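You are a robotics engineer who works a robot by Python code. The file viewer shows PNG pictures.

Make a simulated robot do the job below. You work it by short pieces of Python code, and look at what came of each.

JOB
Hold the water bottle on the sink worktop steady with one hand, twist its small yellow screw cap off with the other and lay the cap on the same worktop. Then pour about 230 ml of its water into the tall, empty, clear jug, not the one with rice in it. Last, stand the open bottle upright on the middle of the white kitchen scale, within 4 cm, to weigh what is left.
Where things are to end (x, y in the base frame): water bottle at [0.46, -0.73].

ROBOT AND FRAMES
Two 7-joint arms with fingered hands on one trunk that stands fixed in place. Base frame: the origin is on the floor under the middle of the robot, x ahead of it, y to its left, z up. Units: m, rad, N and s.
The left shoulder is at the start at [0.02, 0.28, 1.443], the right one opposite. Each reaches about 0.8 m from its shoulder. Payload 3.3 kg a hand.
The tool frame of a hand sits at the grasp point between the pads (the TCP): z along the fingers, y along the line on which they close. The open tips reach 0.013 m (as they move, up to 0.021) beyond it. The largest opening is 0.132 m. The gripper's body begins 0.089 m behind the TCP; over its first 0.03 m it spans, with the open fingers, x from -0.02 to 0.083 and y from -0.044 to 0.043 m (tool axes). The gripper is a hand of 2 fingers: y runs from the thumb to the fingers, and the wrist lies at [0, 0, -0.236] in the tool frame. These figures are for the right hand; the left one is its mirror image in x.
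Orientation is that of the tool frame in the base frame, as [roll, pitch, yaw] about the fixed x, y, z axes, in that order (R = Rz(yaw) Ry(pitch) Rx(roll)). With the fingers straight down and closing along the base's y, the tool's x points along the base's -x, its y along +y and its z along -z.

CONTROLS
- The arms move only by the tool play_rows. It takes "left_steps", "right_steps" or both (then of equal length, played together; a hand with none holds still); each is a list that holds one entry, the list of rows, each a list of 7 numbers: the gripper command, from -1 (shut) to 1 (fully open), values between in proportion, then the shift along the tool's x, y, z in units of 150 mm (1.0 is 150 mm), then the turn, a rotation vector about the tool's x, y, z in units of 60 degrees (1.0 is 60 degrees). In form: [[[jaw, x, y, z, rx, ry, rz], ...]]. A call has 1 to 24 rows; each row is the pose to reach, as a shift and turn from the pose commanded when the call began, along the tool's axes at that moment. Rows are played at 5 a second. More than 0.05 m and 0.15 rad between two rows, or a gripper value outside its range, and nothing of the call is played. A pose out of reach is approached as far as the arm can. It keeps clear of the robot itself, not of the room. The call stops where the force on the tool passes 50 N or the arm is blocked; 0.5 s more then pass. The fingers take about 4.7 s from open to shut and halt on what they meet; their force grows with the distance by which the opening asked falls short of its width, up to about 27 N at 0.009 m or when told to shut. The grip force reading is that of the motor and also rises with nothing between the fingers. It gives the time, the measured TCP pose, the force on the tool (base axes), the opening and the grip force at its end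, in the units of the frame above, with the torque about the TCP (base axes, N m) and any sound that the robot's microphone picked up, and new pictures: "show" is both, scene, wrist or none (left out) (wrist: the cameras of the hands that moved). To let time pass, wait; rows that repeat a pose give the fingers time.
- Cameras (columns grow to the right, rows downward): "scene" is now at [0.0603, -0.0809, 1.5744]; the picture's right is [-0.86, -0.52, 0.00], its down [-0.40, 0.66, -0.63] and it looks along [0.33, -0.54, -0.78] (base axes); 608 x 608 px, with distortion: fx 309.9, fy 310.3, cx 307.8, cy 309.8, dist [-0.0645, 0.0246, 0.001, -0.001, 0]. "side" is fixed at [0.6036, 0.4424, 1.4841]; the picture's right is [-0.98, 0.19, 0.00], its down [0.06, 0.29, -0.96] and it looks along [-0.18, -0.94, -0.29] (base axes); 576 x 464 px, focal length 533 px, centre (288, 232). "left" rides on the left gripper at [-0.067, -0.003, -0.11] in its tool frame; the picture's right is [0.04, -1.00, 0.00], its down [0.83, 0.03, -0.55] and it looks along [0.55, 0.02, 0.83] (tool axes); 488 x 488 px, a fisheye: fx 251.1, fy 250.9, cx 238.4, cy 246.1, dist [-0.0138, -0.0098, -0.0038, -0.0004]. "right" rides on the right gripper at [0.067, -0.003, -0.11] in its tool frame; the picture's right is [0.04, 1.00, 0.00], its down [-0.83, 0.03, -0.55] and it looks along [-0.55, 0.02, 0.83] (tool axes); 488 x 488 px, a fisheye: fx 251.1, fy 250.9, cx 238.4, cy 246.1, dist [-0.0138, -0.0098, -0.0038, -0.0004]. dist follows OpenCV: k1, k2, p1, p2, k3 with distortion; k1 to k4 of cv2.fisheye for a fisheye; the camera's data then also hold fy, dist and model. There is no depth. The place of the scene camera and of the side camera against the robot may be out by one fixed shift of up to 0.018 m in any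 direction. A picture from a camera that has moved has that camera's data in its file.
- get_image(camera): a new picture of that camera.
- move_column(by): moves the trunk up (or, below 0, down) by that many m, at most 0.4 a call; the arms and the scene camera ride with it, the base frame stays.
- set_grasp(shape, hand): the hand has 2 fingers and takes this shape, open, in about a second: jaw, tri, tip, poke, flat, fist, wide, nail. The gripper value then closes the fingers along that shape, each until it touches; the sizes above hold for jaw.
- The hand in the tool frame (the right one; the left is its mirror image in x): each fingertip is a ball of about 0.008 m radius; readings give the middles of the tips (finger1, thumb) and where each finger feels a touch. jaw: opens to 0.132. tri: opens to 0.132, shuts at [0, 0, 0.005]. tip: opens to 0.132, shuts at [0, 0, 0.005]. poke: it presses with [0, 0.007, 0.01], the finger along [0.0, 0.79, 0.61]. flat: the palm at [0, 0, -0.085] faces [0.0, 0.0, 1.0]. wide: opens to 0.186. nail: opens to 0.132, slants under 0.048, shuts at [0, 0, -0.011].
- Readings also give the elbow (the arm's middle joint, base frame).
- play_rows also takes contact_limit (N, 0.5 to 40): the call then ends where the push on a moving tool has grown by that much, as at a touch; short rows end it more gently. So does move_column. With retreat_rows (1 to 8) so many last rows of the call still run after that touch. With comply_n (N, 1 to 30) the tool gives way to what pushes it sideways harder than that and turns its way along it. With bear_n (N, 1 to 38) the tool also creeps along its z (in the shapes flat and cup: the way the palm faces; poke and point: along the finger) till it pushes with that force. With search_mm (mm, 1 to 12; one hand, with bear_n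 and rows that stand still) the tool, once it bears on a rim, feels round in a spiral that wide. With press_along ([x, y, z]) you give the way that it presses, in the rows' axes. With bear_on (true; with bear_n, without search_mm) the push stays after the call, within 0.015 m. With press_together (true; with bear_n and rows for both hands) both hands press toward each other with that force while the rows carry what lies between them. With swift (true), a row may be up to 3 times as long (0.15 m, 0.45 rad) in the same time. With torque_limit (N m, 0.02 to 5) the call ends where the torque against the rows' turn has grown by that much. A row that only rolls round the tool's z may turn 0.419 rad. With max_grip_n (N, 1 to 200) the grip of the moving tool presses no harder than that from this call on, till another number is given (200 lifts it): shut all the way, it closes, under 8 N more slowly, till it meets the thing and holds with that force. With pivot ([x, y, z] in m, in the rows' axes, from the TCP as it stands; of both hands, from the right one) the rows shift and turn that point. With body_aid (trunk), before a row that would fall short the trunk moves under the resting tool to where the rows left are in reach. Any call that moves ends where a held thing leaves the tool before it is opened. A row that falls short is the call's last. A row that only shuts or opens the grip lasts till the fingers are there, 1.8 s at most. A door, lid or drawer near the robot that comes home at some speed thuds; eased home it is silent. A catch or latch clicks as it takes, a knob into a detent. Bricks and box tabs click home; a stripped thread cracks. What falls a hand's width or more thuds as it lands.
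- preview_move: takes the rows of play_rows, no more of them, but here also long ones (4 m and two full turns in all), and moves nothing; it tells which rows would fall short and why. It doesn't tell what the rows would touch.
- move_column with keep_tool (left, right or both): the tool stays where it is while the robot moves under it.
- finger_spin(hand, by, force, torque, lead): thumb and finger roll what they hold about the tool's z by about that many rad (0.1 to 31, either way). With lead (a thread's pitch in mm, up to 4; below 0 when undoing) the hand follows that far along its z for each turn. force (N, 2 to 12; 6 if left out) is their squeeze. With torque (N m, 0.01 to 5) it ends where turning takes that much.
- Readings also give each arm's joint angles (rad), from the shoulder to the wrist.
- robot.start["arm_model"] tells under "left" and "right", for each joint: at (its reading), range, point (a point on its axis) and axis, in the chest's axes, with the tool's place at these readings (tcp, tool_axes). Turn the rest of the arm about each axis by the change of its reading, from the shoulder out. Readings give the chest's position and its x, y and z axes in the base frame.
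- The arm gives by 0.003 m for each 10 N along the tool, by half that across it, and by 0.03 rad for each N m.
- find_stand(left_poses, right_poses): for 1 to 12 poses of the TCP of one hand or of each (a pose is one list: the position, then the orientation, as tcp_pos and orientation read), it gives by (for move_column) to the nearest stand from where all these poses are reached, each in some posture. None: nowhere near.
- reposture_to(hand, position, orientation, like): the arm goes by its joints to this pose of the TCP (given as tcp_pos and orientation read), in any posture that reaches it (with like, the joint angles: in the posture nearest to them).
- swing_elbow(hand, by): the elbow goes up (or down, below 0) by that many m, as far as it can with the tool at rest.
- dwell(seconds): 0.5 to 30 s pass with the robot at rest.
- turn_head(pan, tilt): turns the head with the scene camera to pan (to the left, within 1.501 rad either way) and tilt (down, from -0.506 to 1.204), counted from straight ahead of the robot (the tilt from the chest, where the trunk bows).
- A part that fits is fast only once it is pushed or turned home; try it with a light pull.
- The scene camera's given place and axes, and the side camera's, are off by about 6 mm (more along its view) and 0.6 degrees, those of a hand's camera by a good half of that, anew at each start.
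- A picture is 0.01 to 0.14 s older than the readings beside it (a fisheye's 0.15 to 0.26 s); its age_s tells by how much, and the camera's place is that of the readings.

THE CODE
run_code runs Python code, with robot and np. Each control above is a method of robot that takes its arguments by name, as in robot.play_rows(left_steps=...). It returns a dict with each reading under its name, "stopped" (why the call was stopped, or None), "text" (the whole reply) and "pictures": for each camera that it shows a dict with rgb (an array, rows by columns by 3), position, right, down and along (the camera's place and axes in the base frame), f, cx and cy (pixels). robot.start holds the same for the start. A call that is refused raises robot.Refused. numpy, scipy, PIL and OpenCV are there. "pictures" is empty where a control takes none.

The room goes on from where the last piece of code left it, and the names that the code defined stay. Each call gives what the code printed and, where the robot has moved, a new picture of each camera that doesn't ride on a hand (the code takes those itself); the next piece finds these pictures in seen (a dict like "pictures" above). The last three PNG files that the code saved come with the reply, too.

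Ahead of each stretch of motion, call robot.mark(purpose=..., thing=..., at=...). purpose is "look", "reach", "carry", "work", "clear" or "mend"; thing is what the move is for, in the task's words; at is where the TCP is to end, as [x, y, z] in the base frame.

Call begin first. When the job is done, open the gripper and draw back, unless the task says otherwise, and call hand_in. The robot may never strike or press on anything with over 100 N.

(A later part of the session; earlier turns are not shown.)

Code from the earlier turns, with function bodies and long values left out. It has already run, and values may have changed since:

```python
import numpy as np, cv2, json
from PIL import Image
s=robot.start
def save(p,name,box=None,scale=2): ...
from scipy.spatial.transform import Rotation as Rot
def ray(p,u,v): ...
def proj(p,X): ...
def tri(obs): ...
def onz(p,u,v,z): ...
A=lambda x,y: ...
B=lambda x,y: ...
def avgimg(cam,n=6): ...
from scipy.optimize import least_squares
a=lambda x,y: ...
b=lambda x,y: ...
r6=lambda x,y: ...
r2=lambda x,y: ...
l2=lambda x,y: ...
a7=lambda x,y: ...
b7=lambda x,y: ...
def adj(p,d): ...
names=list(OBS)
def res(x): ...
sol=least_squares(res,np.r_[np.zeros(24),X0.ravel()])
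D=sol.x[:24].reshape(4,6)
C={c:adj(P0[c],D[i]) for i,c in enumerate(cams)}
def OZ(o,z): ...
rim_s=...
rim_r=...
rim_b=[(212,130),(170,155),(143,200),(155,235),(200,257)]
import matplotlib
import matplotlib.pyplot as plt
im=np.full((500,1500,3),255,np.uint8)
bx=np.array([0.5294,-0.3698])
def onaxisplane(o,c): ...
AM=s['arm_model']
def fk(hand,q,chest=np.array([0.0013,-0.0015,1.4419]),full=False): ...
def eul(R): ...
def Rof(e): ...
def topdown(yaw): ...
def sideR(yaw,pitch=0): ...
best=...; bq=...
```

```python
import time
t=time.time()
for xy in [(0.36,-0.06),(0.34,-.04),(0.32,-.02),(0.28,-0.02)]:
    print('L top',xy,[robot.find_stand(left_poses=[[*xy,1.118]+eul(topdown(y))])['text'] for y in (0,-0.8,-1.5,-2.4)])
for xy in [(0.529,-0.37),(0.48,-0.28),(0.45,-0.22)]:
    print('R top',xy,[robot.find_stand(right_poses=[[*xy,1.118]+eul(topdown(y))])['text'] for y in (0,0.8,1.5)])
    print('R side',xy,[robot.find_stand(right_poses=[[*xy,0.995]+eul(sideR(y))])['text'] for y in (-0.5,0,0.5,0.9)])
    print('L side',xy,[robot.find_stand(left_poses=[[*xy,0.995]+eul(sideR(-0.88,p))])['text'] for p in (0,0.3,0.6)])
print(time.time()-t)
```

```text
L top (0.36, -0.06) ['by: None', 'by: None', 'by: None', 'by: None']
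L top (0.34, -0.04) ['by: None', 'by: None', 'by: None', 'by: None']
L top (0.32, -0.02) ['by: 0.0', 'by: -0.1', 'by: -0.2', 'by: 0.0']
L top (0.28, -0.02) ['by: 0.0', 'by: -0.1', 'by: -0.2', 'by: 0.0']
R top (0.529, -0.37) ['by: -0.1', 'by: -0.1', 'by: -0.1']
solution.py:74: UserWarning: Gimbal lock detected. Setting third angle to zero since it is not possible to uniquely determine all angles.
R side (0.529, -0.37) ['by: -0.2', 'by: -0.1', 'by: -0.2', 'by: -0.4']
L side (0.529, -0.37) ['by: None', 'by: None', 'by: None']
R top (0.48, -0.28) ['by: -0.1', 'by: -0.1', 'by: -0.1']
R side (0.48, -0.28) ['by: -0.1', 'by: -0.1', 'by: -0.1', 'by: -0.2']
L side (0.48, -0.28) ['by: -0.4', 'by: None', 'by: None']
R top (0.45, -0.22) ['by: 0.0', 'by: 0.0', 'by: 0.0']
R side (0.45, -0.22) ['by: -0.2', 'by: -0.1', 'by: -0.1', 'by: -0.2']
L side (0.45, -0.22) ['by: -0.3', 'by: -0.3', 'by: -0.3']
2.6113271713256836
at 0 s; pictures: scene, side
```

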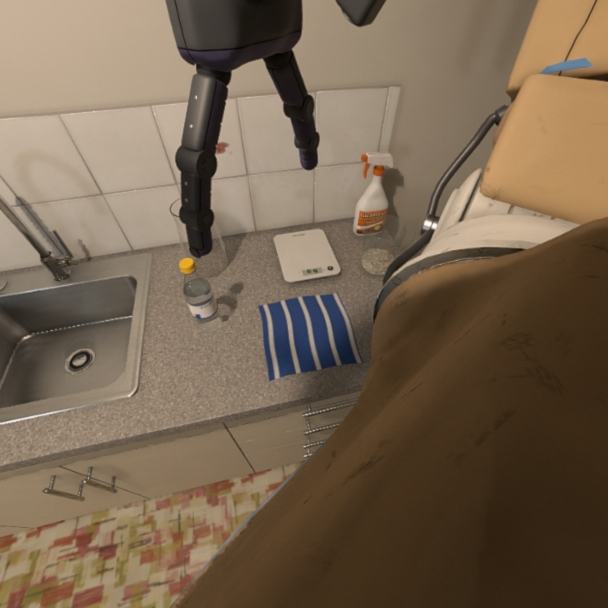

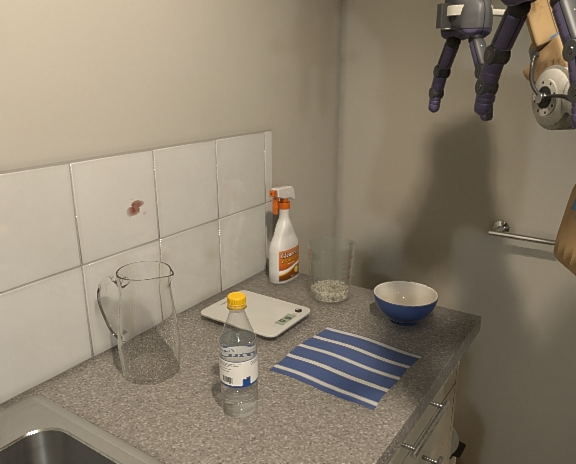

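```python
import warnings;warnings.filterwarnings('ignore')
def ik(hand,pos,R,q0,dz,margin=0.05,w=0.01):
    rg=np.array(AM[hand]['range']);ch=np.array([0.0013,-0.0015,1.4419+dz])
    q0=np.clip(q0,rg[:,0]+margin+1e-3,rg[:,1]-margin-1e-3)
    def f(q):
        p,Rq=fk(hand,q,ch);return np.r_[(p-pos)*10,Rot.from_matrix(Rq@R.T).as_rotvec()*2,(q-q0)*w]
    r=least_squares(f,q0,bounds=(rg[:,0]+margin,rg[:,1]-margin),max_nfev=60)
    e=f(r.x);return r.x,np.linalg.norm(e[:3])/10,np.linalg.norm(e[3:6])/2,fk(hand,r.x,ch,True)[2][3]
for xy in [(0.45,-.18),(0.47,-0.18),(0.44,-0.2)]:
  for yaw in (-0.9,-1.1,-1.3,-1.5):
    print(xy,yaw,[robot.find_stand(left_poses=[[*xy,1.005]+eul(sideR(yaw,p)@np.diag([-1,-1,1]))])['text'] for p in (0,0.15)])
JUG=np.array([0.688,-0.535,1.12])
def pourpose(yaw,tilt,sgn,lip,hg=0.128,dep=0.01):
    # sgn=-1: mouth goes to the left; +1: to the right
    R=sideR(yaw)@Rot.from_euler('z',sgn*tilt).as_matrix()
    return np.array(lip)-R@np.array([hg,sgn*0.0125,-dep]),R
for yaw,sg in [(-0.785,-1),(-0.6,-1),(-0.4,-1),(0,1),(-0.3,1)]:
    p=sideR(yaw)[:,1]*sg
    ps=[pourpose(yaw,t,sg,JUG-0.02*p+[0,0,.025]) for t in (1.2,1.6)]
    print(yaw,sg,ps[1][0],robot.find_stand(right_poses=[list(a_)+eul(b_) for a_,b_ in ps])['text'])
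for yaw in(-.5,-.785,-1): print('scale',robot.find_stand(right_poses=[[.46,-.73,1.012]+eul(sideR(yaw))])['text'])
print(robot.find_stand(right_poses=[[.529,-.37,1.12]+eul(topdown(0)),[.529,-.37,1.16]+eul(topdown(0)),[.45,-.18,1.12]+eul(topdown(0)),[.45,-.18,1.15]+eul(topdown(3)),[.46,-.73,1.012]+eul(sideR(-.785)),[.45,-.18,0.995]+eul(sideR(0.2))],left_poses=[[.45,-.18,1.005]+eul(sideR(-1.2,0)@np.diag([-1,-1,1]))]))
```

```text
(0.45, -0.18) -0.9 ['by: -0.3', 'by: -0.2']
(0.45, -0.18) -1.1 ['by: -0.3', 'by: -0.3']
(0.45, -0.18) -1.3 ['by: -0.3', 'by: -0.3']
(0.45, -0.18) -1.5 ['by: -0.4', 'by: -0.4']
(0.47, -0.18) -0.9 ['by: -0.3', 'by: -0.3']
(0.47, -0.18) -1.1 ['by: -0.3', 'by: -0.3']
(0.47, -0.18) -1.3 ['by: -0.4', 'by: -0.4']
(0.47, -0.18) -1.5 ['by: -0.5', 'by: -0.4']
(0.44, -0.2) -0.9 ['by: -0.3', 'by: -0.2']
(0.44, -0.2) -1.1 ['by: -0.3', 'by: -0.3']
(0.44, -0.2) -1.3 ['by: -0.3', 'by: -0.3']
(0.44, -0.2) -1.5 ['by: -0.5', 'by: -0.4']
-0.785 -1 [ 0.5908 -0.6465  1.1612] by: -0.3
-0.6 -1 [ 0.6129 -0.6624  1.1612] by: -0.3
-0.4 -1 [ 0.6397 -0.6748  1.1612] by: -0.3
0 1 [ 0.698  -0.3874  1.1612] by: -0.3
-0.3 1 [ 0.7412 -0.397   1.1612] by: -0.3
scale by: -0.3
scale by: -0.2
scale by: -0.3
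{'stopped': None, 'text': 'by: None', 'by': None, 'pictures': {}}
at 0 s; pictures: scene, side
```

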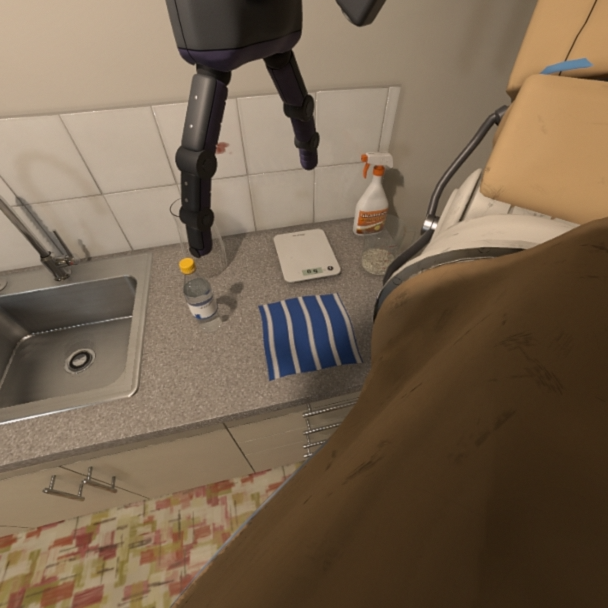

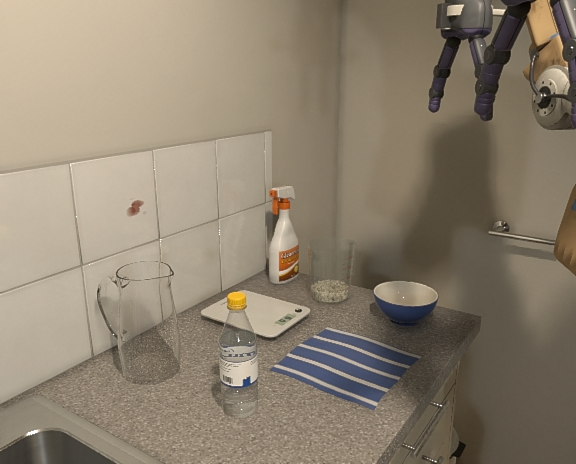

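```python
rng=np.random.default_rng(0)
def Lside(yaw,p=0): return sideR(yaw,p)@np.diag([-1.,-1,1])
def sols(hand,pos,R,dz,n=10):
    rg=np.array(AM[hand]['range']);out=[]
    for i in range(n):
        q0=rng.uniform(rg[:,0],rg[:,1])*.7
        q,e,er,el=ik(hand,np.array(pos),R,q0,dz,w=0.003)
        if e<.001 and er<.01: out.append((min((q-rg[:,0]).min(),(rg[:,1]-q).min()),q,el))
    out.sort(key=lambda x:-x[0]);return out
def show(name,hand,pos,R,dzs=(-.15,-.2,-.25)):
    for dz in dzs:
        o=sols(hand,pos,R,dz,6)
        print(name,dz,len(o),*( (round(o[0][0],2),o[0][1].round(2),o[0][2].round(2)) if o else ()))
t=time.time()
show('Rcap','right',[.529,-.37,1.12],topdown(0))
show('Rcap2','right',[.45,-.18,1.14],topdown(1))
show('Lhold','left',[.45,-.18,1.005],Lside(-.9,0))
show('Lhold p','left',[.45,-.18,1.005],Lside(-.9,.25))
show('pourL','right',*pourpose(-.6,1.55,-1,JUG+[-.01,-.016,.025]))
show('pourR','right',*pourpose(-.2,1.55,1,JUG+[0,.02,.025]))
show('scale','right',[.46,-.73,1.012],sideR(-.785))
print(time.time()-t)
```

```text
Rcap -0.15 2 0.05 [ 1.62  0.07 -0.32  0.08  1.18 -1.92 -2.81] [ 0.31 -0.29  1.33]
Rcap -0.2 0
Rcap -0.25 0
Rcap2 -0.15 2 0.21 [ 2.29  0.09 -2.35  1.35 -1.04  0.84  0.2 ] [ 0.25 -0.29  1.47]
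Rcap2 -0.2 3 0.15 [ 2.38  0.03 -2.42  1.25 -1.09  1.01  0.11] [ 0.24 -0.27  1.44]
Rcap2 -0.25 1 0.05 [ 2.41 -0.1  -2.52  0.99 -1.32  1.22 -0.19] [ 0.23 -0.23  1.39]
Lhold -0.15 1 0.13 [ 0.24 -0.27 -0.63  1.22 -0.22 -0.02  1.5 ] [0.11 0.19 1.03]
Lhold -0.2 5 0.39 [ 0.62 -0.01 -1.31  1.4   0.3  -0.22  2.13] [0.19 0.25 1.01]
Lhold -0.25 4 0.44 [ 0.83  0.03 -1.48  1.54  0.38 -0.42  2.31] [0.24 0.26 1.  ]
Lhold p -0.15 4 0.4 [ 0.71 -0.01 -1.37  1.4   0.15 -0.46  2.28] [0.21 0.25 1.08]
Lhold p -0.2 5 0.15 [ 0.34 -0.25 -0.73  1.54 -0.18 -0.63  1.69] [0.13 0.19 0.99]
Lhold p -0.25 5 0.31 [ 0.65 -0.09 -1.    1.64 -0.14 -0.74  2.14] [0.2  0.23 0.97]
pourL -0.15 6 1.14 [ 0.57  0.78 -0.29  1.2   0.32 -0.45  0.72] [ 0.16 -0.48  1.13]
pourL -0.2 5 1.2 [ 0.62  0.8  -0.22  1.3   0.23 -0.57  0.69] [ 0.16 -0.48  1.09]
pourL -0.25 6 1.17 [ 0.83  1.03 -0.58  1.34  0.15 -0.7   1.03] [ 0.15 -0.52  1.1 ]
pourR -0.15 4 1.05 [ 1.12  0.66 -1.36  1.15  0.42 -0.59 -1.94] [ 0.24 -0.43  1.19]
pourR -0.2 5 1.08 [ 1.3   0.73 -1.49  1.25  0.3  -0.69 -1.8 ] [ 0.25 -0.45  1.18]
pourR -0.25 6 0.98 [ 1.21  0.71 -1.12  1.31  0.16 -0.71 -2.02] [ 0.25 -0.45  1.12]
scale -0.15 5 0.83 [ 0.11  0.43  0.42  1.26  0.27 -0.08  1.9 ] [ 0.07 -0.41  1.04]
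scale -0.2 4 0.52 [ 0.43  0.11  1.07  1.44 -0.25 -0.26  1.31] [ 0.15 -0.34  0.99]
scale -0.25 5 0.85 [-0.02  0.73  0.23  1.57  0.42 -0.48  2.15] [ 0.04 -0.48  0.98]
5.739562034606934
at 0 s; pictures: none, as the robot has not moved
```

```python
from scipy.spatial.transform import Slerp
CMD={h:(np.array(s[h+'_tcp_pos']),Rof(s[h+'_orientation'])) for h in('left','right')}
GRIP={'left':1.,'right':1.}
def torows(hand,poses,base=None):
    p0,R0=base or CMD[hand];rows=[]
    for p,R,g in poses:
        rows.append([float(g)]+[float(v) for v in R0.T@(np.array(p)-p0)/0.15]+[float(v) for v in Rot.from_matrix(R0.T@R).as_rotvec()/np.radians(60)])
    return rows
def lin(pa,Ra,pb,Rb,n,g=1,g0=None):
    rv=Rot.from_matrix(Ra.T@Rb).as_rotvec();g0=g if g0 is None else g0
    return [(np.array(pa)+(np.array(pb)-pa)*t,Ra@Rot.from_rotvec(rv*t).as_matrix(),g0+(g-g0)*t) for t in np.arange(1,n+1)/n]
for dz in(.1,.14):
  for yaw in (0,-1):
    r=robot.preview_move(right_steps=[torows('right',lin(*CMD['right'],[.529,-.37,1.16+dz],topdown(yaw),10)+[([.529,-.37,1.12+dz],topdown(yaw),1)])]);print(dz,yaw,r['text'])
for dz in(.14,.2):
  for p in (0,.25):
    r=robot.preview_move(left_steps=[torows('left',lin(*CMD['left'],[.40,-.11,1.02+dz],Lside(-.9,p),14)+[([.45,-.18,1.005+dz],Lside(-.9,p),1)])]);print('L',dz,p,r['text'])
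print(r.keys())
```

```text
0.1 0 right hand would fall short: row 7, 8, 9, 10, 11 (row 7: joint 2, 5 at its end (1 is at the shoulder); short by 0.035 m and 0.0 rad; another posture of the arm reaches the last pose; with body_aid the robot looks for a place from which the rows are in reach)
right fingertips at the last pose, as now bent (base frame): [[0.527, -0.295, 1.216], [0.526, -0.443, 1.217]]
0.1 -1 right hand would fall short: row 7, 8, 9, 10, 11 (row 7: joint 2, 5 at its end (1 is at the shoulder); short by 0.034 m and 0.087 rad; another posture of the arm reaches the last pose; with body_aid the robot looks for a place from which the rows are in reach)
right fingertips at the last pose, as now bent (base frame): [[0.589, -0.329, 1.216], [0.464, -0.408, 1.216]]
0.14 0 right hand would fall short: row 6, 7, 8, 9, 10, 11 (row 6: joint 2, 5 at its end (1 is at the shoulder); short by 0.036 m and 0.0 rad; another posture of the arm reaches the last pose; with body_aid the robot looks for a place from which the rows are in reach)
right fingertips at the last pose, as now bent (base frame): [[0.527, -0.295, 1.256], [0.526, -0.443, 1.257]]
0.14 -1 right hand would fall short: row 6, 7, 8, 9, 10, 11 (row 6: joint 2, 5 at its end (1 is at the shoulder); short by 0.036 m and 0.105 rad; another posture of the arm reaches the last pose; with body_aid the robot looks for a place from which the rows are in reach)
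right fingertips at the last pose, as now bent (base frame): [[0.589, -0.329, 1.256], [0.464, -0.408, 1.256]]
L 0.14 0 left hand would fall short: row 11, 12, 13, 14, 15 (row 11: the arm would meet the robot's body; short by 0.01 m and 0.052 rad; another posture of the arm reaches the last pose; with body_aid the robot looks for a place from which the rows are in reach)
left fingertips at the last pose, as now bent (base frame): [[0.51, -0.138, 1.147], [0.394, -0.231, 1.147]]
L 0.14 0.25 left hand would fall short: row 14 (row 14: joint 3, 7 at its end (1 is at the shoulder); short by 0.017 m and 0.087 rad; another posture of the arm reaches the last pose; with body_aid the robot looks for a place from which the rows are in reach)
left fingertips at the last pose, as now bent (base frame): [[0.51, -0.138, 1.145], [0.393, -0.231, 1.145]]
L 0.2 0 left hand would fall short: row 12, 13, 14, 15 (row 12: the arm would meet the robot's body; short by 0.017 m and 0.105 rad; another posture of the arm reaches the last pose; with body_aid the robot looks for a place from which the rows are in reach)
left fingertips at the last pose, as now bent (base frame): [[0.51, -0.138, 1.207], [0.393, -0.23, 1.207]]
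L 0.2 0.25 every row is in reach
left fingertips at the last pose, as now bent (base frame): [[0.51, -0.138, 1.205], [0.393, -0.23, 1.205]]
dict_keys(['stopped', 'text', 'every row is in reach', 'left fingertips at the last pose, as now bent (base frame)', 'pictures'])
at 0 s; pictures: scene, side
```

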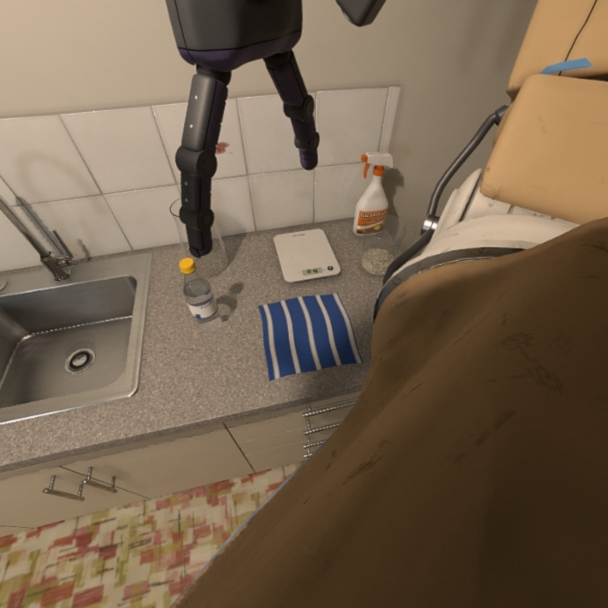

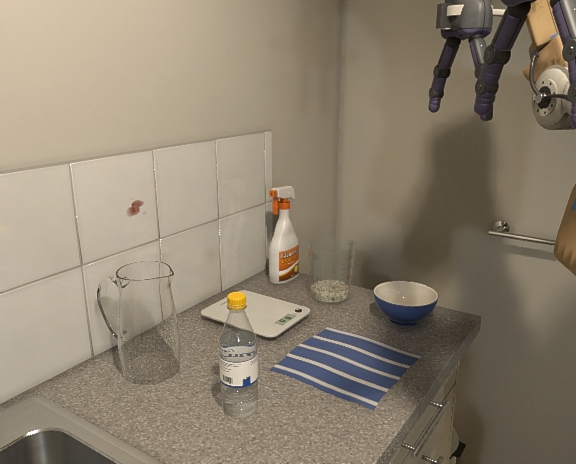

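```python
from scipy.optimize import minimize
def bestmargin(hand,pos,R,q0,dz):
    rg=np.array(AM[hand]['range']);ch=np.array([0.0013,-0.0015,1.4419+dz])
    def ce(x):
        p,Rq=fk(hand,x[:7],ch);return np.r_[(p-pos)*5,Rot.from_matrix(Rq@R.T).as_rotvec()]
    q=ik(hand,np.array(pos),R,np.array(q0),dz,0.0)[0]
    r=minimize(lambda x:-x[7],np.r_[q,0],constraints=[{'type':'eq','fun':ce},{'type':'ineq','fun':lambda x:np.r_[x[:7]-rg[:,0]-x[7],rg[:,1]-x[:7]-x[7]]}],method='SLSQP')
    return round(r.x[7],3),r.x[:7].round(2),round(np.abs(ce(r.x)).max(),4),fk(hand,r.x[:7],ch,True)[2][3].round(2)
qup=[2.29,0.09,-2.35,1.35,-1.04,0.84,1.2];qdn=[1.2,0.1,0,0.6,0,-1.8,-1.5]
for dz in (0,-.04,-.08,-.11,-.14):
    for nm,pos in(('cap',[.529,-.37,1.12]),('new',[.45,-.18,1.135])):
        print(dz,nm,'up',*bestmargin('right',np.array(pos),topdown(0),qup,dz))
        print(dz,nm,'dn',*bestmargin('right',np.array(pos),topdown(0),qdn,dz))
```

```text
0 cap up 0.019 [ 1.64  0.19 -2.55  0.45 -1.09  0.87  0.45] 0.0 [ 0.31 -0.32  1.44]
0 cap dn 0.348 [ 1.21  0.27  0.18  0.39 -1.12 -1.66 -0.77] 0.0 [ 0.29 -0.36  1.37]
0 new up 0.385 [ 1.87  0.18 -2.18  1.36 -1.08  0.4   1.19] 0.0 [ 0.3  -0.31  1.51]
0 new dn 0.385 [ 1.87  0.18 -2.18  1.36 -1.08  0.4   1.19] 0.0 [ 0.3  -0.31  1.51]
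-0.04 cap up -0.007 [ 1.73  0.19 -2.57  0.5  -1.15  0.91  0.42] 0.0 [ 0.31 -0.32  1.43]
-0.04 cap dn 0.013 [ 1.    0.15  0.09  0.98  0.   -1.99 -1.75] 0.0 [ 0.28 -0.33  1.27]
-0.04 new up 0.37 [ 1.97  0.18 -2.2   1.39 -1.1   0.48  1.2 ] 0.0 [ 0.29 -0.31  1.5 ]
-0.04 new dn -0.533 [ 1.49 -0.02  0.85 -0.42 -2.   -2.54  0.6 ] 0.0 [ 0.31 -0.3   1.4 ]
-0.08 cap up -0.093 [ 1.83  0.18 -2.66  0.55 -1.16  1.01  0.44] 0.0 [ 0.3  -0.32  1.41]
-0.08 cap dn 0.182 [ 1.43  0.28  0.28  0.22 -1.26 -1.82 -0.63] 0.0 [ 0.3  -0.37  1.35]
-0.08 new up 0.352 [ 2.07  0.17 -2.21  1.39 -1.11  0.58  1.2 ] 0.0 [ 0.28 -0.3   1.49]
-0.08 new dn -0.497 [ 1.61 -0.    0.77 -0.46 -1.96 -2.42  0.6 ] 0.0 [ 0.31 -0.3   1.39]
-0.11 cap up -0.185 [ 1.91  0.17 -2.75  0.59 -1.11  1.1   0.48] 0.0 [ 0.3  -0.32  1.4 ]
-0.11 cap dn 0.127 [ 1.51  0.28  0.31  0.16 -1.25 -1.88 -0.63] 0.0 [ 0.3  -0.37  1.34]
-0.11 new up 0.335 [ 2.14  0.15 -2.23  1.37 -1.13  0.66  1.18] 0.0 [ 0.27 -0.3   1.48]
-0.11 new dn -0.486 [ 1.71 -0.01  0.62 -0.45 -1.95 -2.24  0.58] 0.0 [ 0.3  -0.29  1.4 ]
-0.14 cap up -0.288 [ 1.98  0.15 -2.85  0.63 -1.04  1.19  0.55] 0.0 [ 0.29 -0.31  1.39]
-0.14 cap dn 0.081 [ 1.59  0.28  0.33  0.12 -1.21 -1.93 -0.66] 0.0 [ 0.3  -0.37  1.33]
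-0.14 new up 0.313 [ 2.21  0.13 -2.25  1.34 -1.15  0.75  1.15] 0.0 [ 0.26 -0.29  1.46]
-0.14 new dn -0.461 [ 1.81 -0.02  0.44 -0.43 -1.93 -2.02  0.52] 0.0 [ 0.3  -0.28  1.4 ]
at 0 s; pictures: none, as the robot has not moved
```

```python
pre=np.array([0.47,-0.36,1.20]);Rpre=topdown(-0.17)
m=bestmargin('right',pre,Rpre,qup,0);print(m)
robot.mark(purpose='reach',thing='yellow screw cap of the water bottle',at=[0.529,-0.370,1.12])
r=robot.set_grasp(shape='tip',hand='right');print(r['text'])
r=robot.reposture_to(hand='right',position=[float(v) for v in pre],orientation=[float(v) for v in eul(Rpre)],like=[float(v) for v in m[1]]);print(r['text'])
CMD['right']=(pre,Rpre)
H1=robot.get_image(camera='right')['pictures']['right'];save(H1,'a.png',None,2)
```

```text
(np.float64(0.251), array([ 2.03,  0.5 , -2.31,  1.23, -1.21,  0.54,  0.85]), np.float64(0.0), array([ 0.27, -0.4 ,  1.54]))
time: 0.9
left_tcp_pos: [0.2831, -0.0182, 1.4474]
left_orientation: [3.139, -0.002, 3.142]
left_force: [-0.1, -0.1, 0.5]
left_moment: [0.0, -0.03, -0.01]
left_gripper_width: 0.1319
left_grip_force: 0.2
left_shape: jaw
left_fingertips: [[-0.0003, 0.0734, 0.0052], [-0.0001, -0.0749, 0.0048]]
left_joint angles: [2.812, -0.288, -2.059, 1.29, -0.923, 1.367, -1.386]
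left_elbow: [0.1228, 0.1762, 1.6979]
right_tcp_pos: [0.2145, -0.2749, 1.4301]
right_orientation: [3.138, 0.0, -3.14]
right_force: [0.8, -0.3, 0.3]
right_moment: [-0.03, -0.02, 0.01]
right_gripper_width: 0.1318
right_grip_force: 0.0
right_shape: tip
right_fingertips: [[-0.0004, 0.074, 0.0047], [0.0, -0.0741, 0.0054]]
right_joint angles: [-0.003, 2.531, 0.909, 2.213, -1.213, 1.182, 1.386]
right_elbow: [0.0414, -0.4283, 1.6944]
trunk travel left (down, up): [-0.724, 0.037]
chest position: [0.0013, -0.0014, 1.4419]
chest axes: [[1.0, 0.0, -0.0021], [0.0, 1.0, 0.0016], [0.0021, -0.0016, 1.0]]
head pan, tilt: [-1.028, 0.887]
time: 6.0
left_tcp_pos: [0.2835, -0.0179, 1.4477]
left_orientation: [3.139, -0.002, 3.142]
left_force: [-0.3, -0.3, -1.1]
left_moment: [0.02, 0.02, 0.03]
left_gripper_width: 0.1319
left_grip_force: 0.0
left_shape: jaw
left_fingertips: [[-0.0003, 0.0734, 0.0052], [-0.0001, -0.0749, 0.0048]]
left_joint angles: [2.813, -0.284, -2.049, 1.295, -0.939, 1.363, -1.393]
left_elbow: [0.1247, 0.1753, 1.6984]
right_tcp_pos: [0.471, -0.3608, 1.1998]
right_orientation: [3.139, 0.0, 2.967]
right_force: [0.1, 0.3, -0.3]
right_moment: [0.02, 0.0, 0.02]
right_gripper_width: 0.1319
right_grip_force: 0.0
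right_shape: tip
right_fingertips: [[-0.0004, 0.074, 0.0047], [0.0, -0.0741, 0.0054]]
right_joint angles: [2.037, 0.529, -2.288, 1.285, -1.23, 0.51, 0.874]
right_elbow: [0.2613, -0.4116, 1.5471]
trunk travel left (down, up): [-0.724, 0.037]
chest position: [0.0044, -0.002, 1.442]
chest axes: [[1.0, 0.0, -0.0036], [0.0, 1.0, 0.0018], [0.0036, -0.0018, 1.0]]
head pan, tilt: [-1.028, 0.887]
at 6 s; pictures: scene, side, a.png
```

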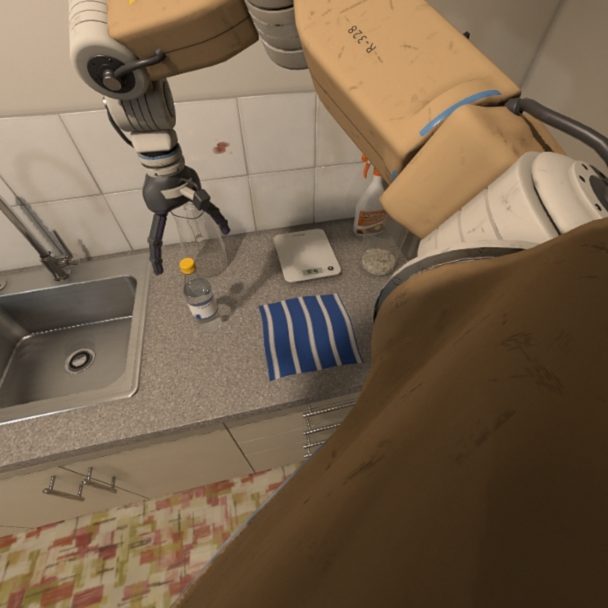

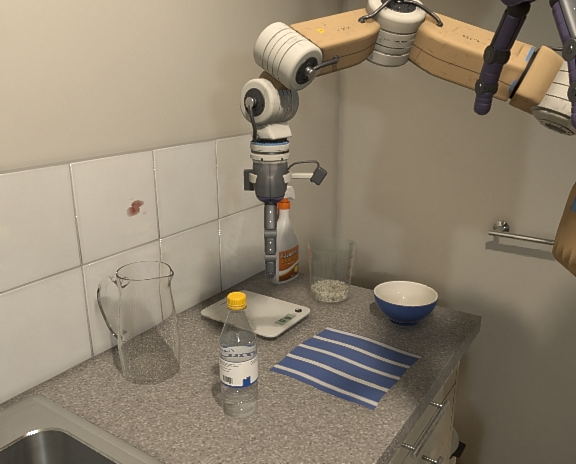

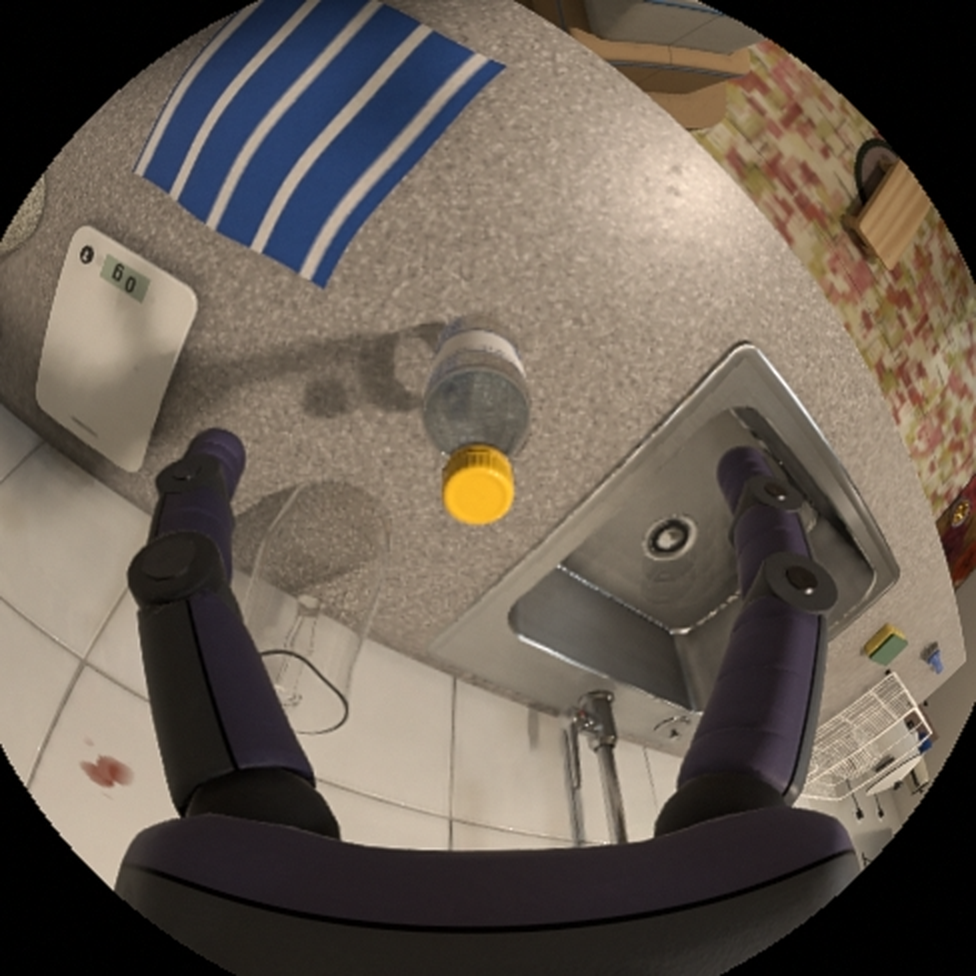

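```python
save(H1,'a.png',(205,190,275,275),10)
S1=dict(seen)
save(S1['side'],'b.png',(210,180,330,330),7)
H1a=adj(H1,D[2])
print(tri([(H1,479/2-.5,494/2-.5),(C['side'],*a7(1061,351)[1:])]))
print(tri([(H1a,479/2-.5,494/2-.5),(C['side'],*a7(1061,351)[1:])]))
for n,uv in(('towel1',(325,289)),('towel2',(505,66)),('towel4',(134,171)),('button',(87,254)),('stain',(106,771)),('tile1',(83,661))):
    X=sol.x[24:].reshape(-1,3)[names.index(n)];print(n,proj(H1,X),proj(H1a,X),np.array(uv)/2-.5)
tips=np.array(r['right_tcp_pos'])+np.array(r['right_fingertips'])@Rof(r['right_orientation']).T
print(proj(C['side'],tips),proj(C['side'],tips-[0,0,.008]),proj(H1,tips)*2+1,proj(adj(S1['scene'],D[1]),tips))
cap=np.array([.529,-.3695,1.120])
pl=lin(pre,Rpre,cap+[-.003,0,.015],Rpre,4)+[(cap,Rpre,1),(cap+[-.004,0,.015],Rpre,1)]+lin(cap+[-.004,0,.015],Rpre,[.45,-.18,1.135],topdown(-1.0),8)
print(robot.preview_move(right_steps=[torows('right',pl)])['text'])
```

```text
(array([ 0.5277, -0.3671,  1.1261]), [0.0031, 0.0031])
(array([ 0.5286, -0.3683,  1.1264]), [0.0019, 0.0019])
towel1 [[161.4214 146.8764]] [[161.8931 144.9577]] [162. 144.]
towel2 [[251.2332  36.5189]] [[251.9232  34.6003]] [252.   32.5]
towel4 [[67.6912 89.1453]] [[67.8231 87.5091]] [66.5 85. ]
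button [[ 44.3706 130.3028]] [[ 44.3839 128.7803]] [ 43.  126.5]
stain [[ 53.6362 383.8894]] [[ 53.7089 383.3063]] [ 52.5 385. ]
tile1 [[ 43.3009 329.7401]] [[ 43.29   328.9039]] [ 41. 330.]
[[271.1758 271.8039]
 [272.2984 241.5426]] [[271.2202 276.8249]
 [272.3333 245.8778]] [[724.4371 482.5294]
 [219.0861 461.826 ]] [[159.5239 269.1478]
 [225.9926 230.077 ]]
every row is in reach
right fingertips at the last pose, as now bent (base frame): [[0.512, -0.14, 1.13], [0.388, -0.22, 1.13]]
at 6 s; pictures: scene, side, a.png, b.png
```

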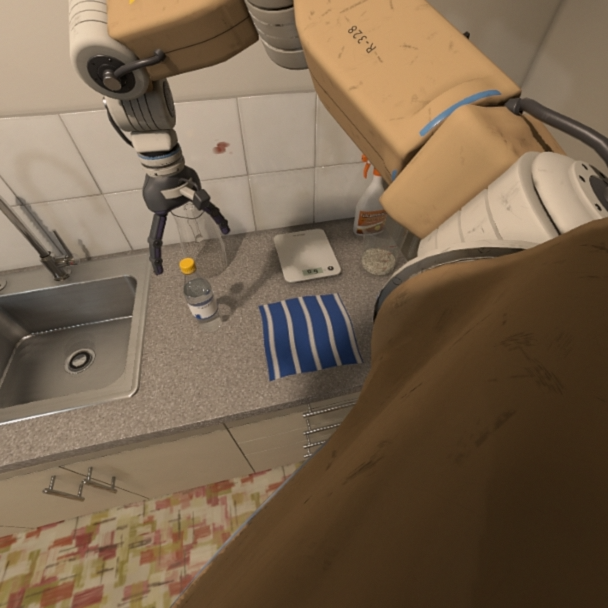

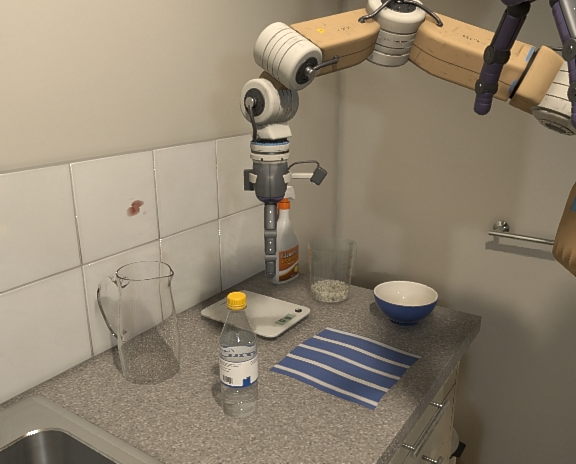

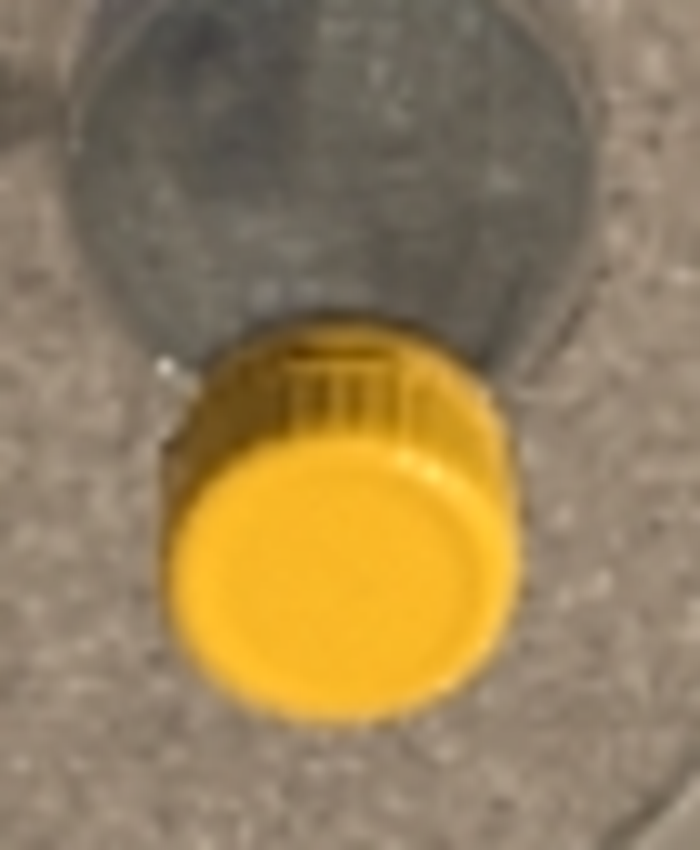

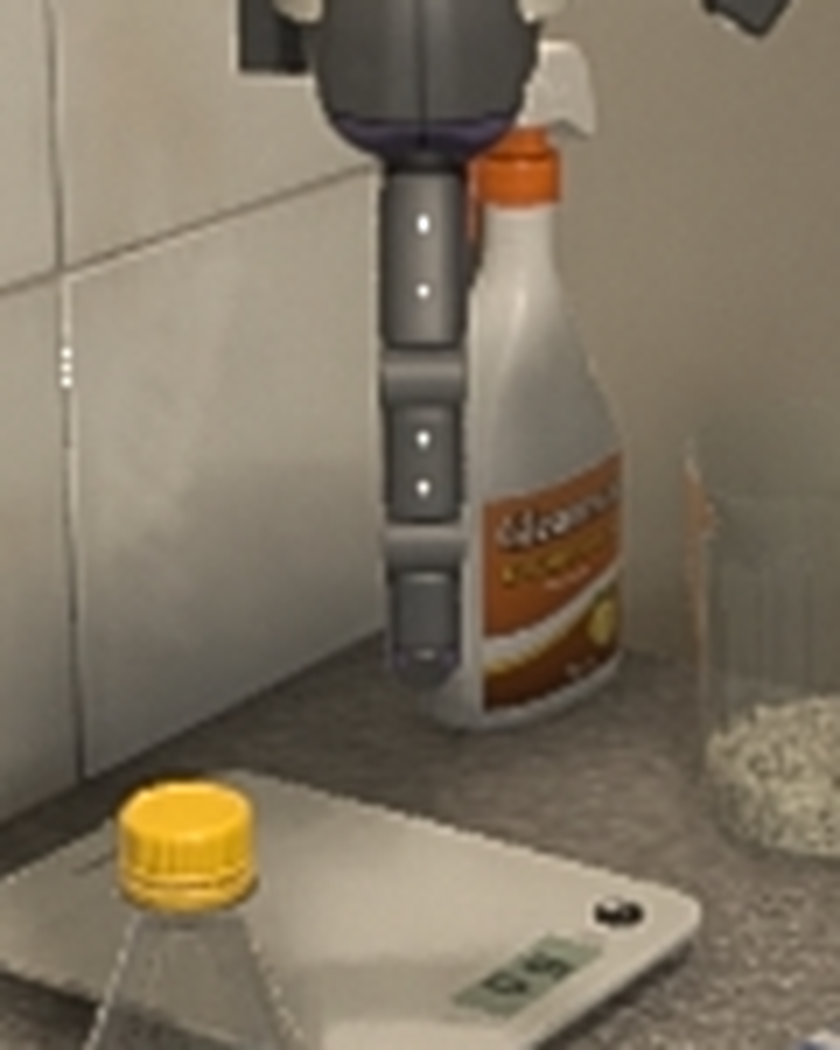

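```python
def brief(r,hands=('left','right')):
    print('t',r['time'],'stopped',r['stopped'])
    for h in hands:
        print(h,'pos',r[h+'_tcp_pos'],'ori',r[h+'_orientation'],'F',r[h+'_force'],'M',r[h+'_moment'],'w',r[h+'_gripper_width'],'gf',r[h+'_grip_force'],'\n  q',r[h+'_joint angles'],'elb',r[h+'_elbow'],'tips',r[h+'_fingertips'])
    for k in r:
        if k not in s: print('  ',k,r[k])
def play(right=None,left=None,**kw):
    args={}
    if right: args['right_steps']=[torows('right',right)]
    if left: args['left_steps']=[torows('left',left)]
    r=robot.play_rows(**args,**kw)
    for h,pl in(('right',right),('left',left)):
        if pl:
            GRIP[h]=pl[-1][2]
            CMD[h]=(np.array(pl[-1][0],float),pl[-1][1]) if not r['stopped'] else (np.array(r[h+'_tcp_pos']),Rof(r[h+'_orientation']))
    return r
def prev(right=None,left=None):
    args={}
    if right: args['right_steps']=[torows('right',right)]
    if left: args['left_steps']=[torows('left',left)]
    print(robot.preview_move(**args)['text'])
G=lambda w:2*w/0.132-1
def curve(P,Ra,Rb,n,g0,g1,rw=(0,1),gw=(0,1),ease=True):
    # Bezier through control points P, eased; turn and grip spread over windows
    from math import comb
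    P=[np.array(p,float) for p in P];k=len(P)-1
    rv=Rot.from_matrix(Ra.T@Rb).as_rotvec();out=[]
    for i in range(1,n+1):
        u=i/n;t=0.5*u+0.5*(3*u*u-2*u**3) if ease else u
        p=sum(comb(k,j)*t**j*(1-t)**(k-j)*P[j] for j in range(k+1))
        w=lambda a,x:min(1,max(0,(x-a[0])/(a[1]-a[0])))
        out.append((p,Ra@Rot.from_rotvec(rv*w(rw,t)).as_matrix(),g0+(g1-g0)*w(gw,u)))
    return out
print(onz(H1,239,247.5,1.126),onz(H1a,239,247.5,1.126))
cap=np.array([.5275,-.368,1.121])
pl=curve([pre,cap+[-.006,0,.035],cap],Rpre,Rpre,13,1,G(.056))
r=play(right=pl,show='wrist');brief(r,['right'])
H2=robot.get_image(camera='right')['pictures']['right'];save(H2,'a.png',None,2)
save(robot.get_image(camera='side')['pictures']['side'],'b.png',(190,230,290,350),8)
```

```text
[ 0.5253 -0.3661  1.126 ] [ 0.5278 -0.3678  1.126 ]
t 9.8 stopped None
right pos [0.5271, -0.3686, 1.1212] ori [3.139, -0.002, 2.969] F [0.0, -0.4, 0.3] M [-0.02, -0.02, 0.02] w 0.0555 gf 0.1 
  q [1.707, 0.264, -2.44, 0.634, -1.108, 0.733, 0.665] elb [0.3084, -0.3389, 1.4597] tips [[0.0003, 0.0359, 0.0051], [0.0004, -0.0356, 0.0049]]
   right joints allow a turn about the tool's z of [2.618, -3.84]
at 10 s; pictures: scene, side, a.png, b.png
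```

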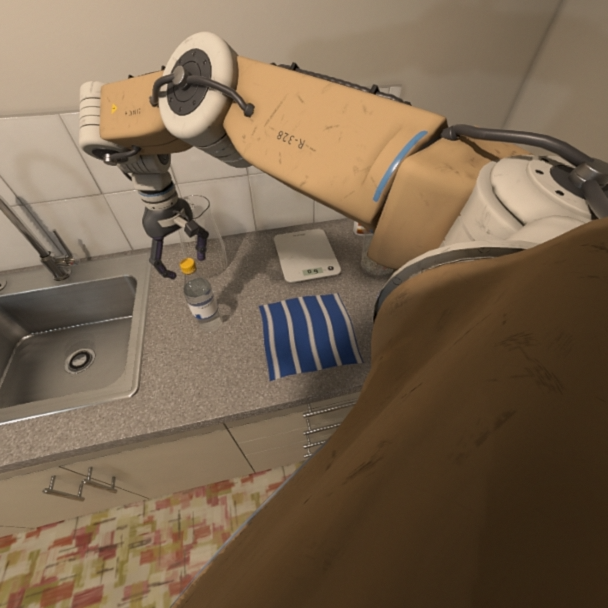

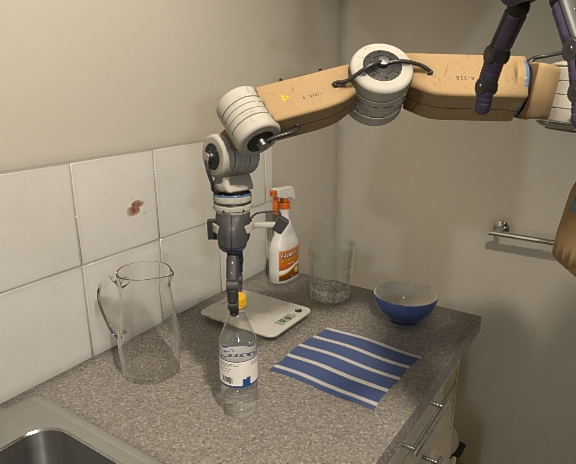

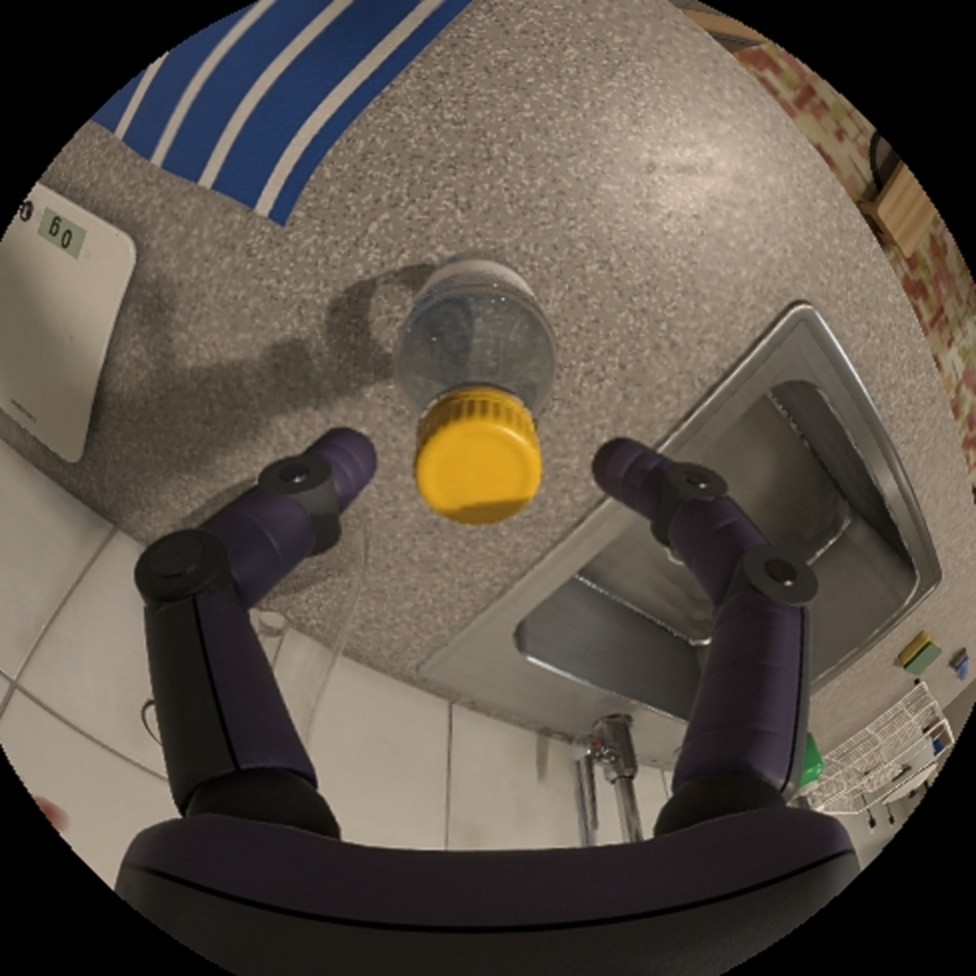

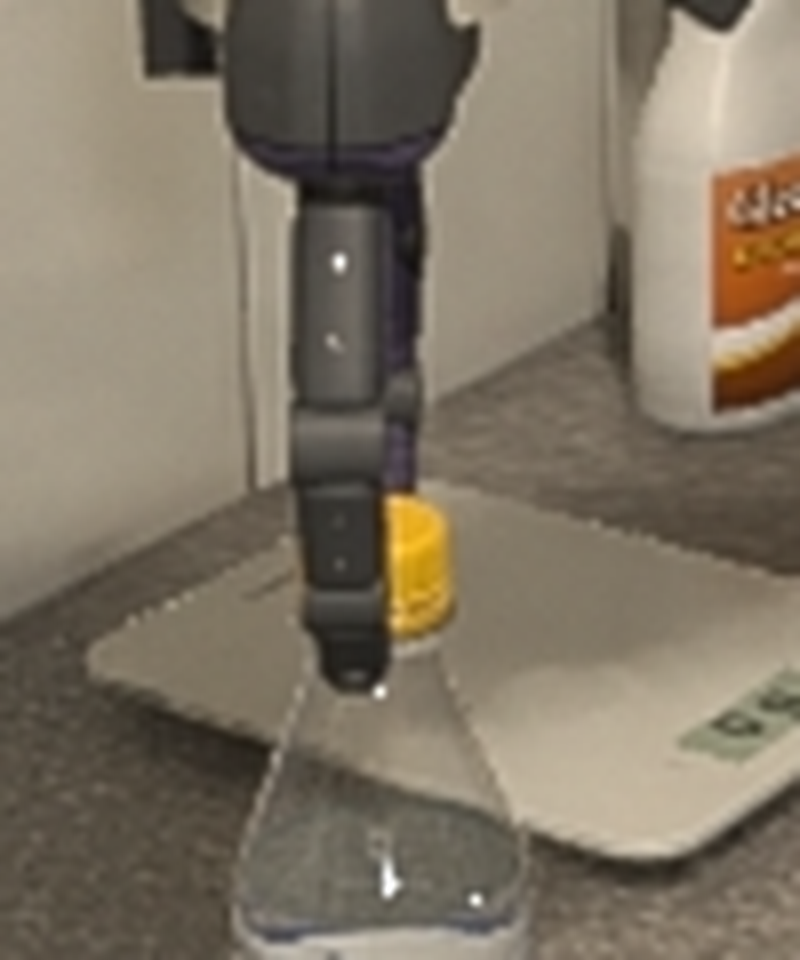

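```python
def overlay(p,curves,name,box,scale):
    im=Image.fromarray(np.asarray(p['rgb']).astype(np.uint8)).crop(box);im=np.array(im.resize((im.width*scale,im.height*scale),Image.BICUBIC))
    for X,c in curves:
        q=(proj(p,X)+.5-np.array(box[:2]))*scale
        for u in q: cv2.circle(im,(int(round(u[0])),int(round(u[1]))),1,c,-1)
    Image.fromarray(im).save(name)
th=np.linspace(0,2*np.pi,48,endpoint=False)
def circ(c,rad,R=np.eye(3)): return np.array(c)+rad*(np.outer(np.cos(th),R[:,0])+np.outer(np.sin(th),R[:,1]))
def ball(p,c,rad=.008):
    d=np.array(c)-p['position'];d/=np.linalg.norm(d);u=np.cross(d,[0.1,0.2,1]);u/=np.linalg.norm(u);return circ(c,rad,np.c_[u,np.cross(d,u),d])
tips=np.array(r['right_tcp_pos'])+np.array(r['right_fingertips'])@Rof(r['right_orientation']).T
ct=tri([(H2,479/2-.5,472/2-.5),(H1,239,247.5),(C['side'],*a7(1061,351)[1:])]);print(ct)
ct=np.array([.5255,-.3685,1.1265])
overlay(H2,[(ball(H2,tips[0]),(0,255,0)),(ball(H2,tips[1]),(0,255,0)),(circ(ct,.0155),(255,0,0)),(circ(ct-[0,0,.015],.0155),(0,0,255))],'a.png',(140,170,350,280),6)
sdn=adj(seen['side'],D[0])
overlay(sdn,[(ball(sdn,tips[0]),(0,255,0)),(circ(ct,.0155),(255,0,0)),(circ(ct-[0,0,.015],.0155),(0,0,255))],'b.png',(215,275,260,325),16)
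```

```text
(array([ 0.5272, -0.3673,  1.1256]), [0.0022, 0.0018, 0.0037])
at 10 s; pictures: a.png, b.png
```

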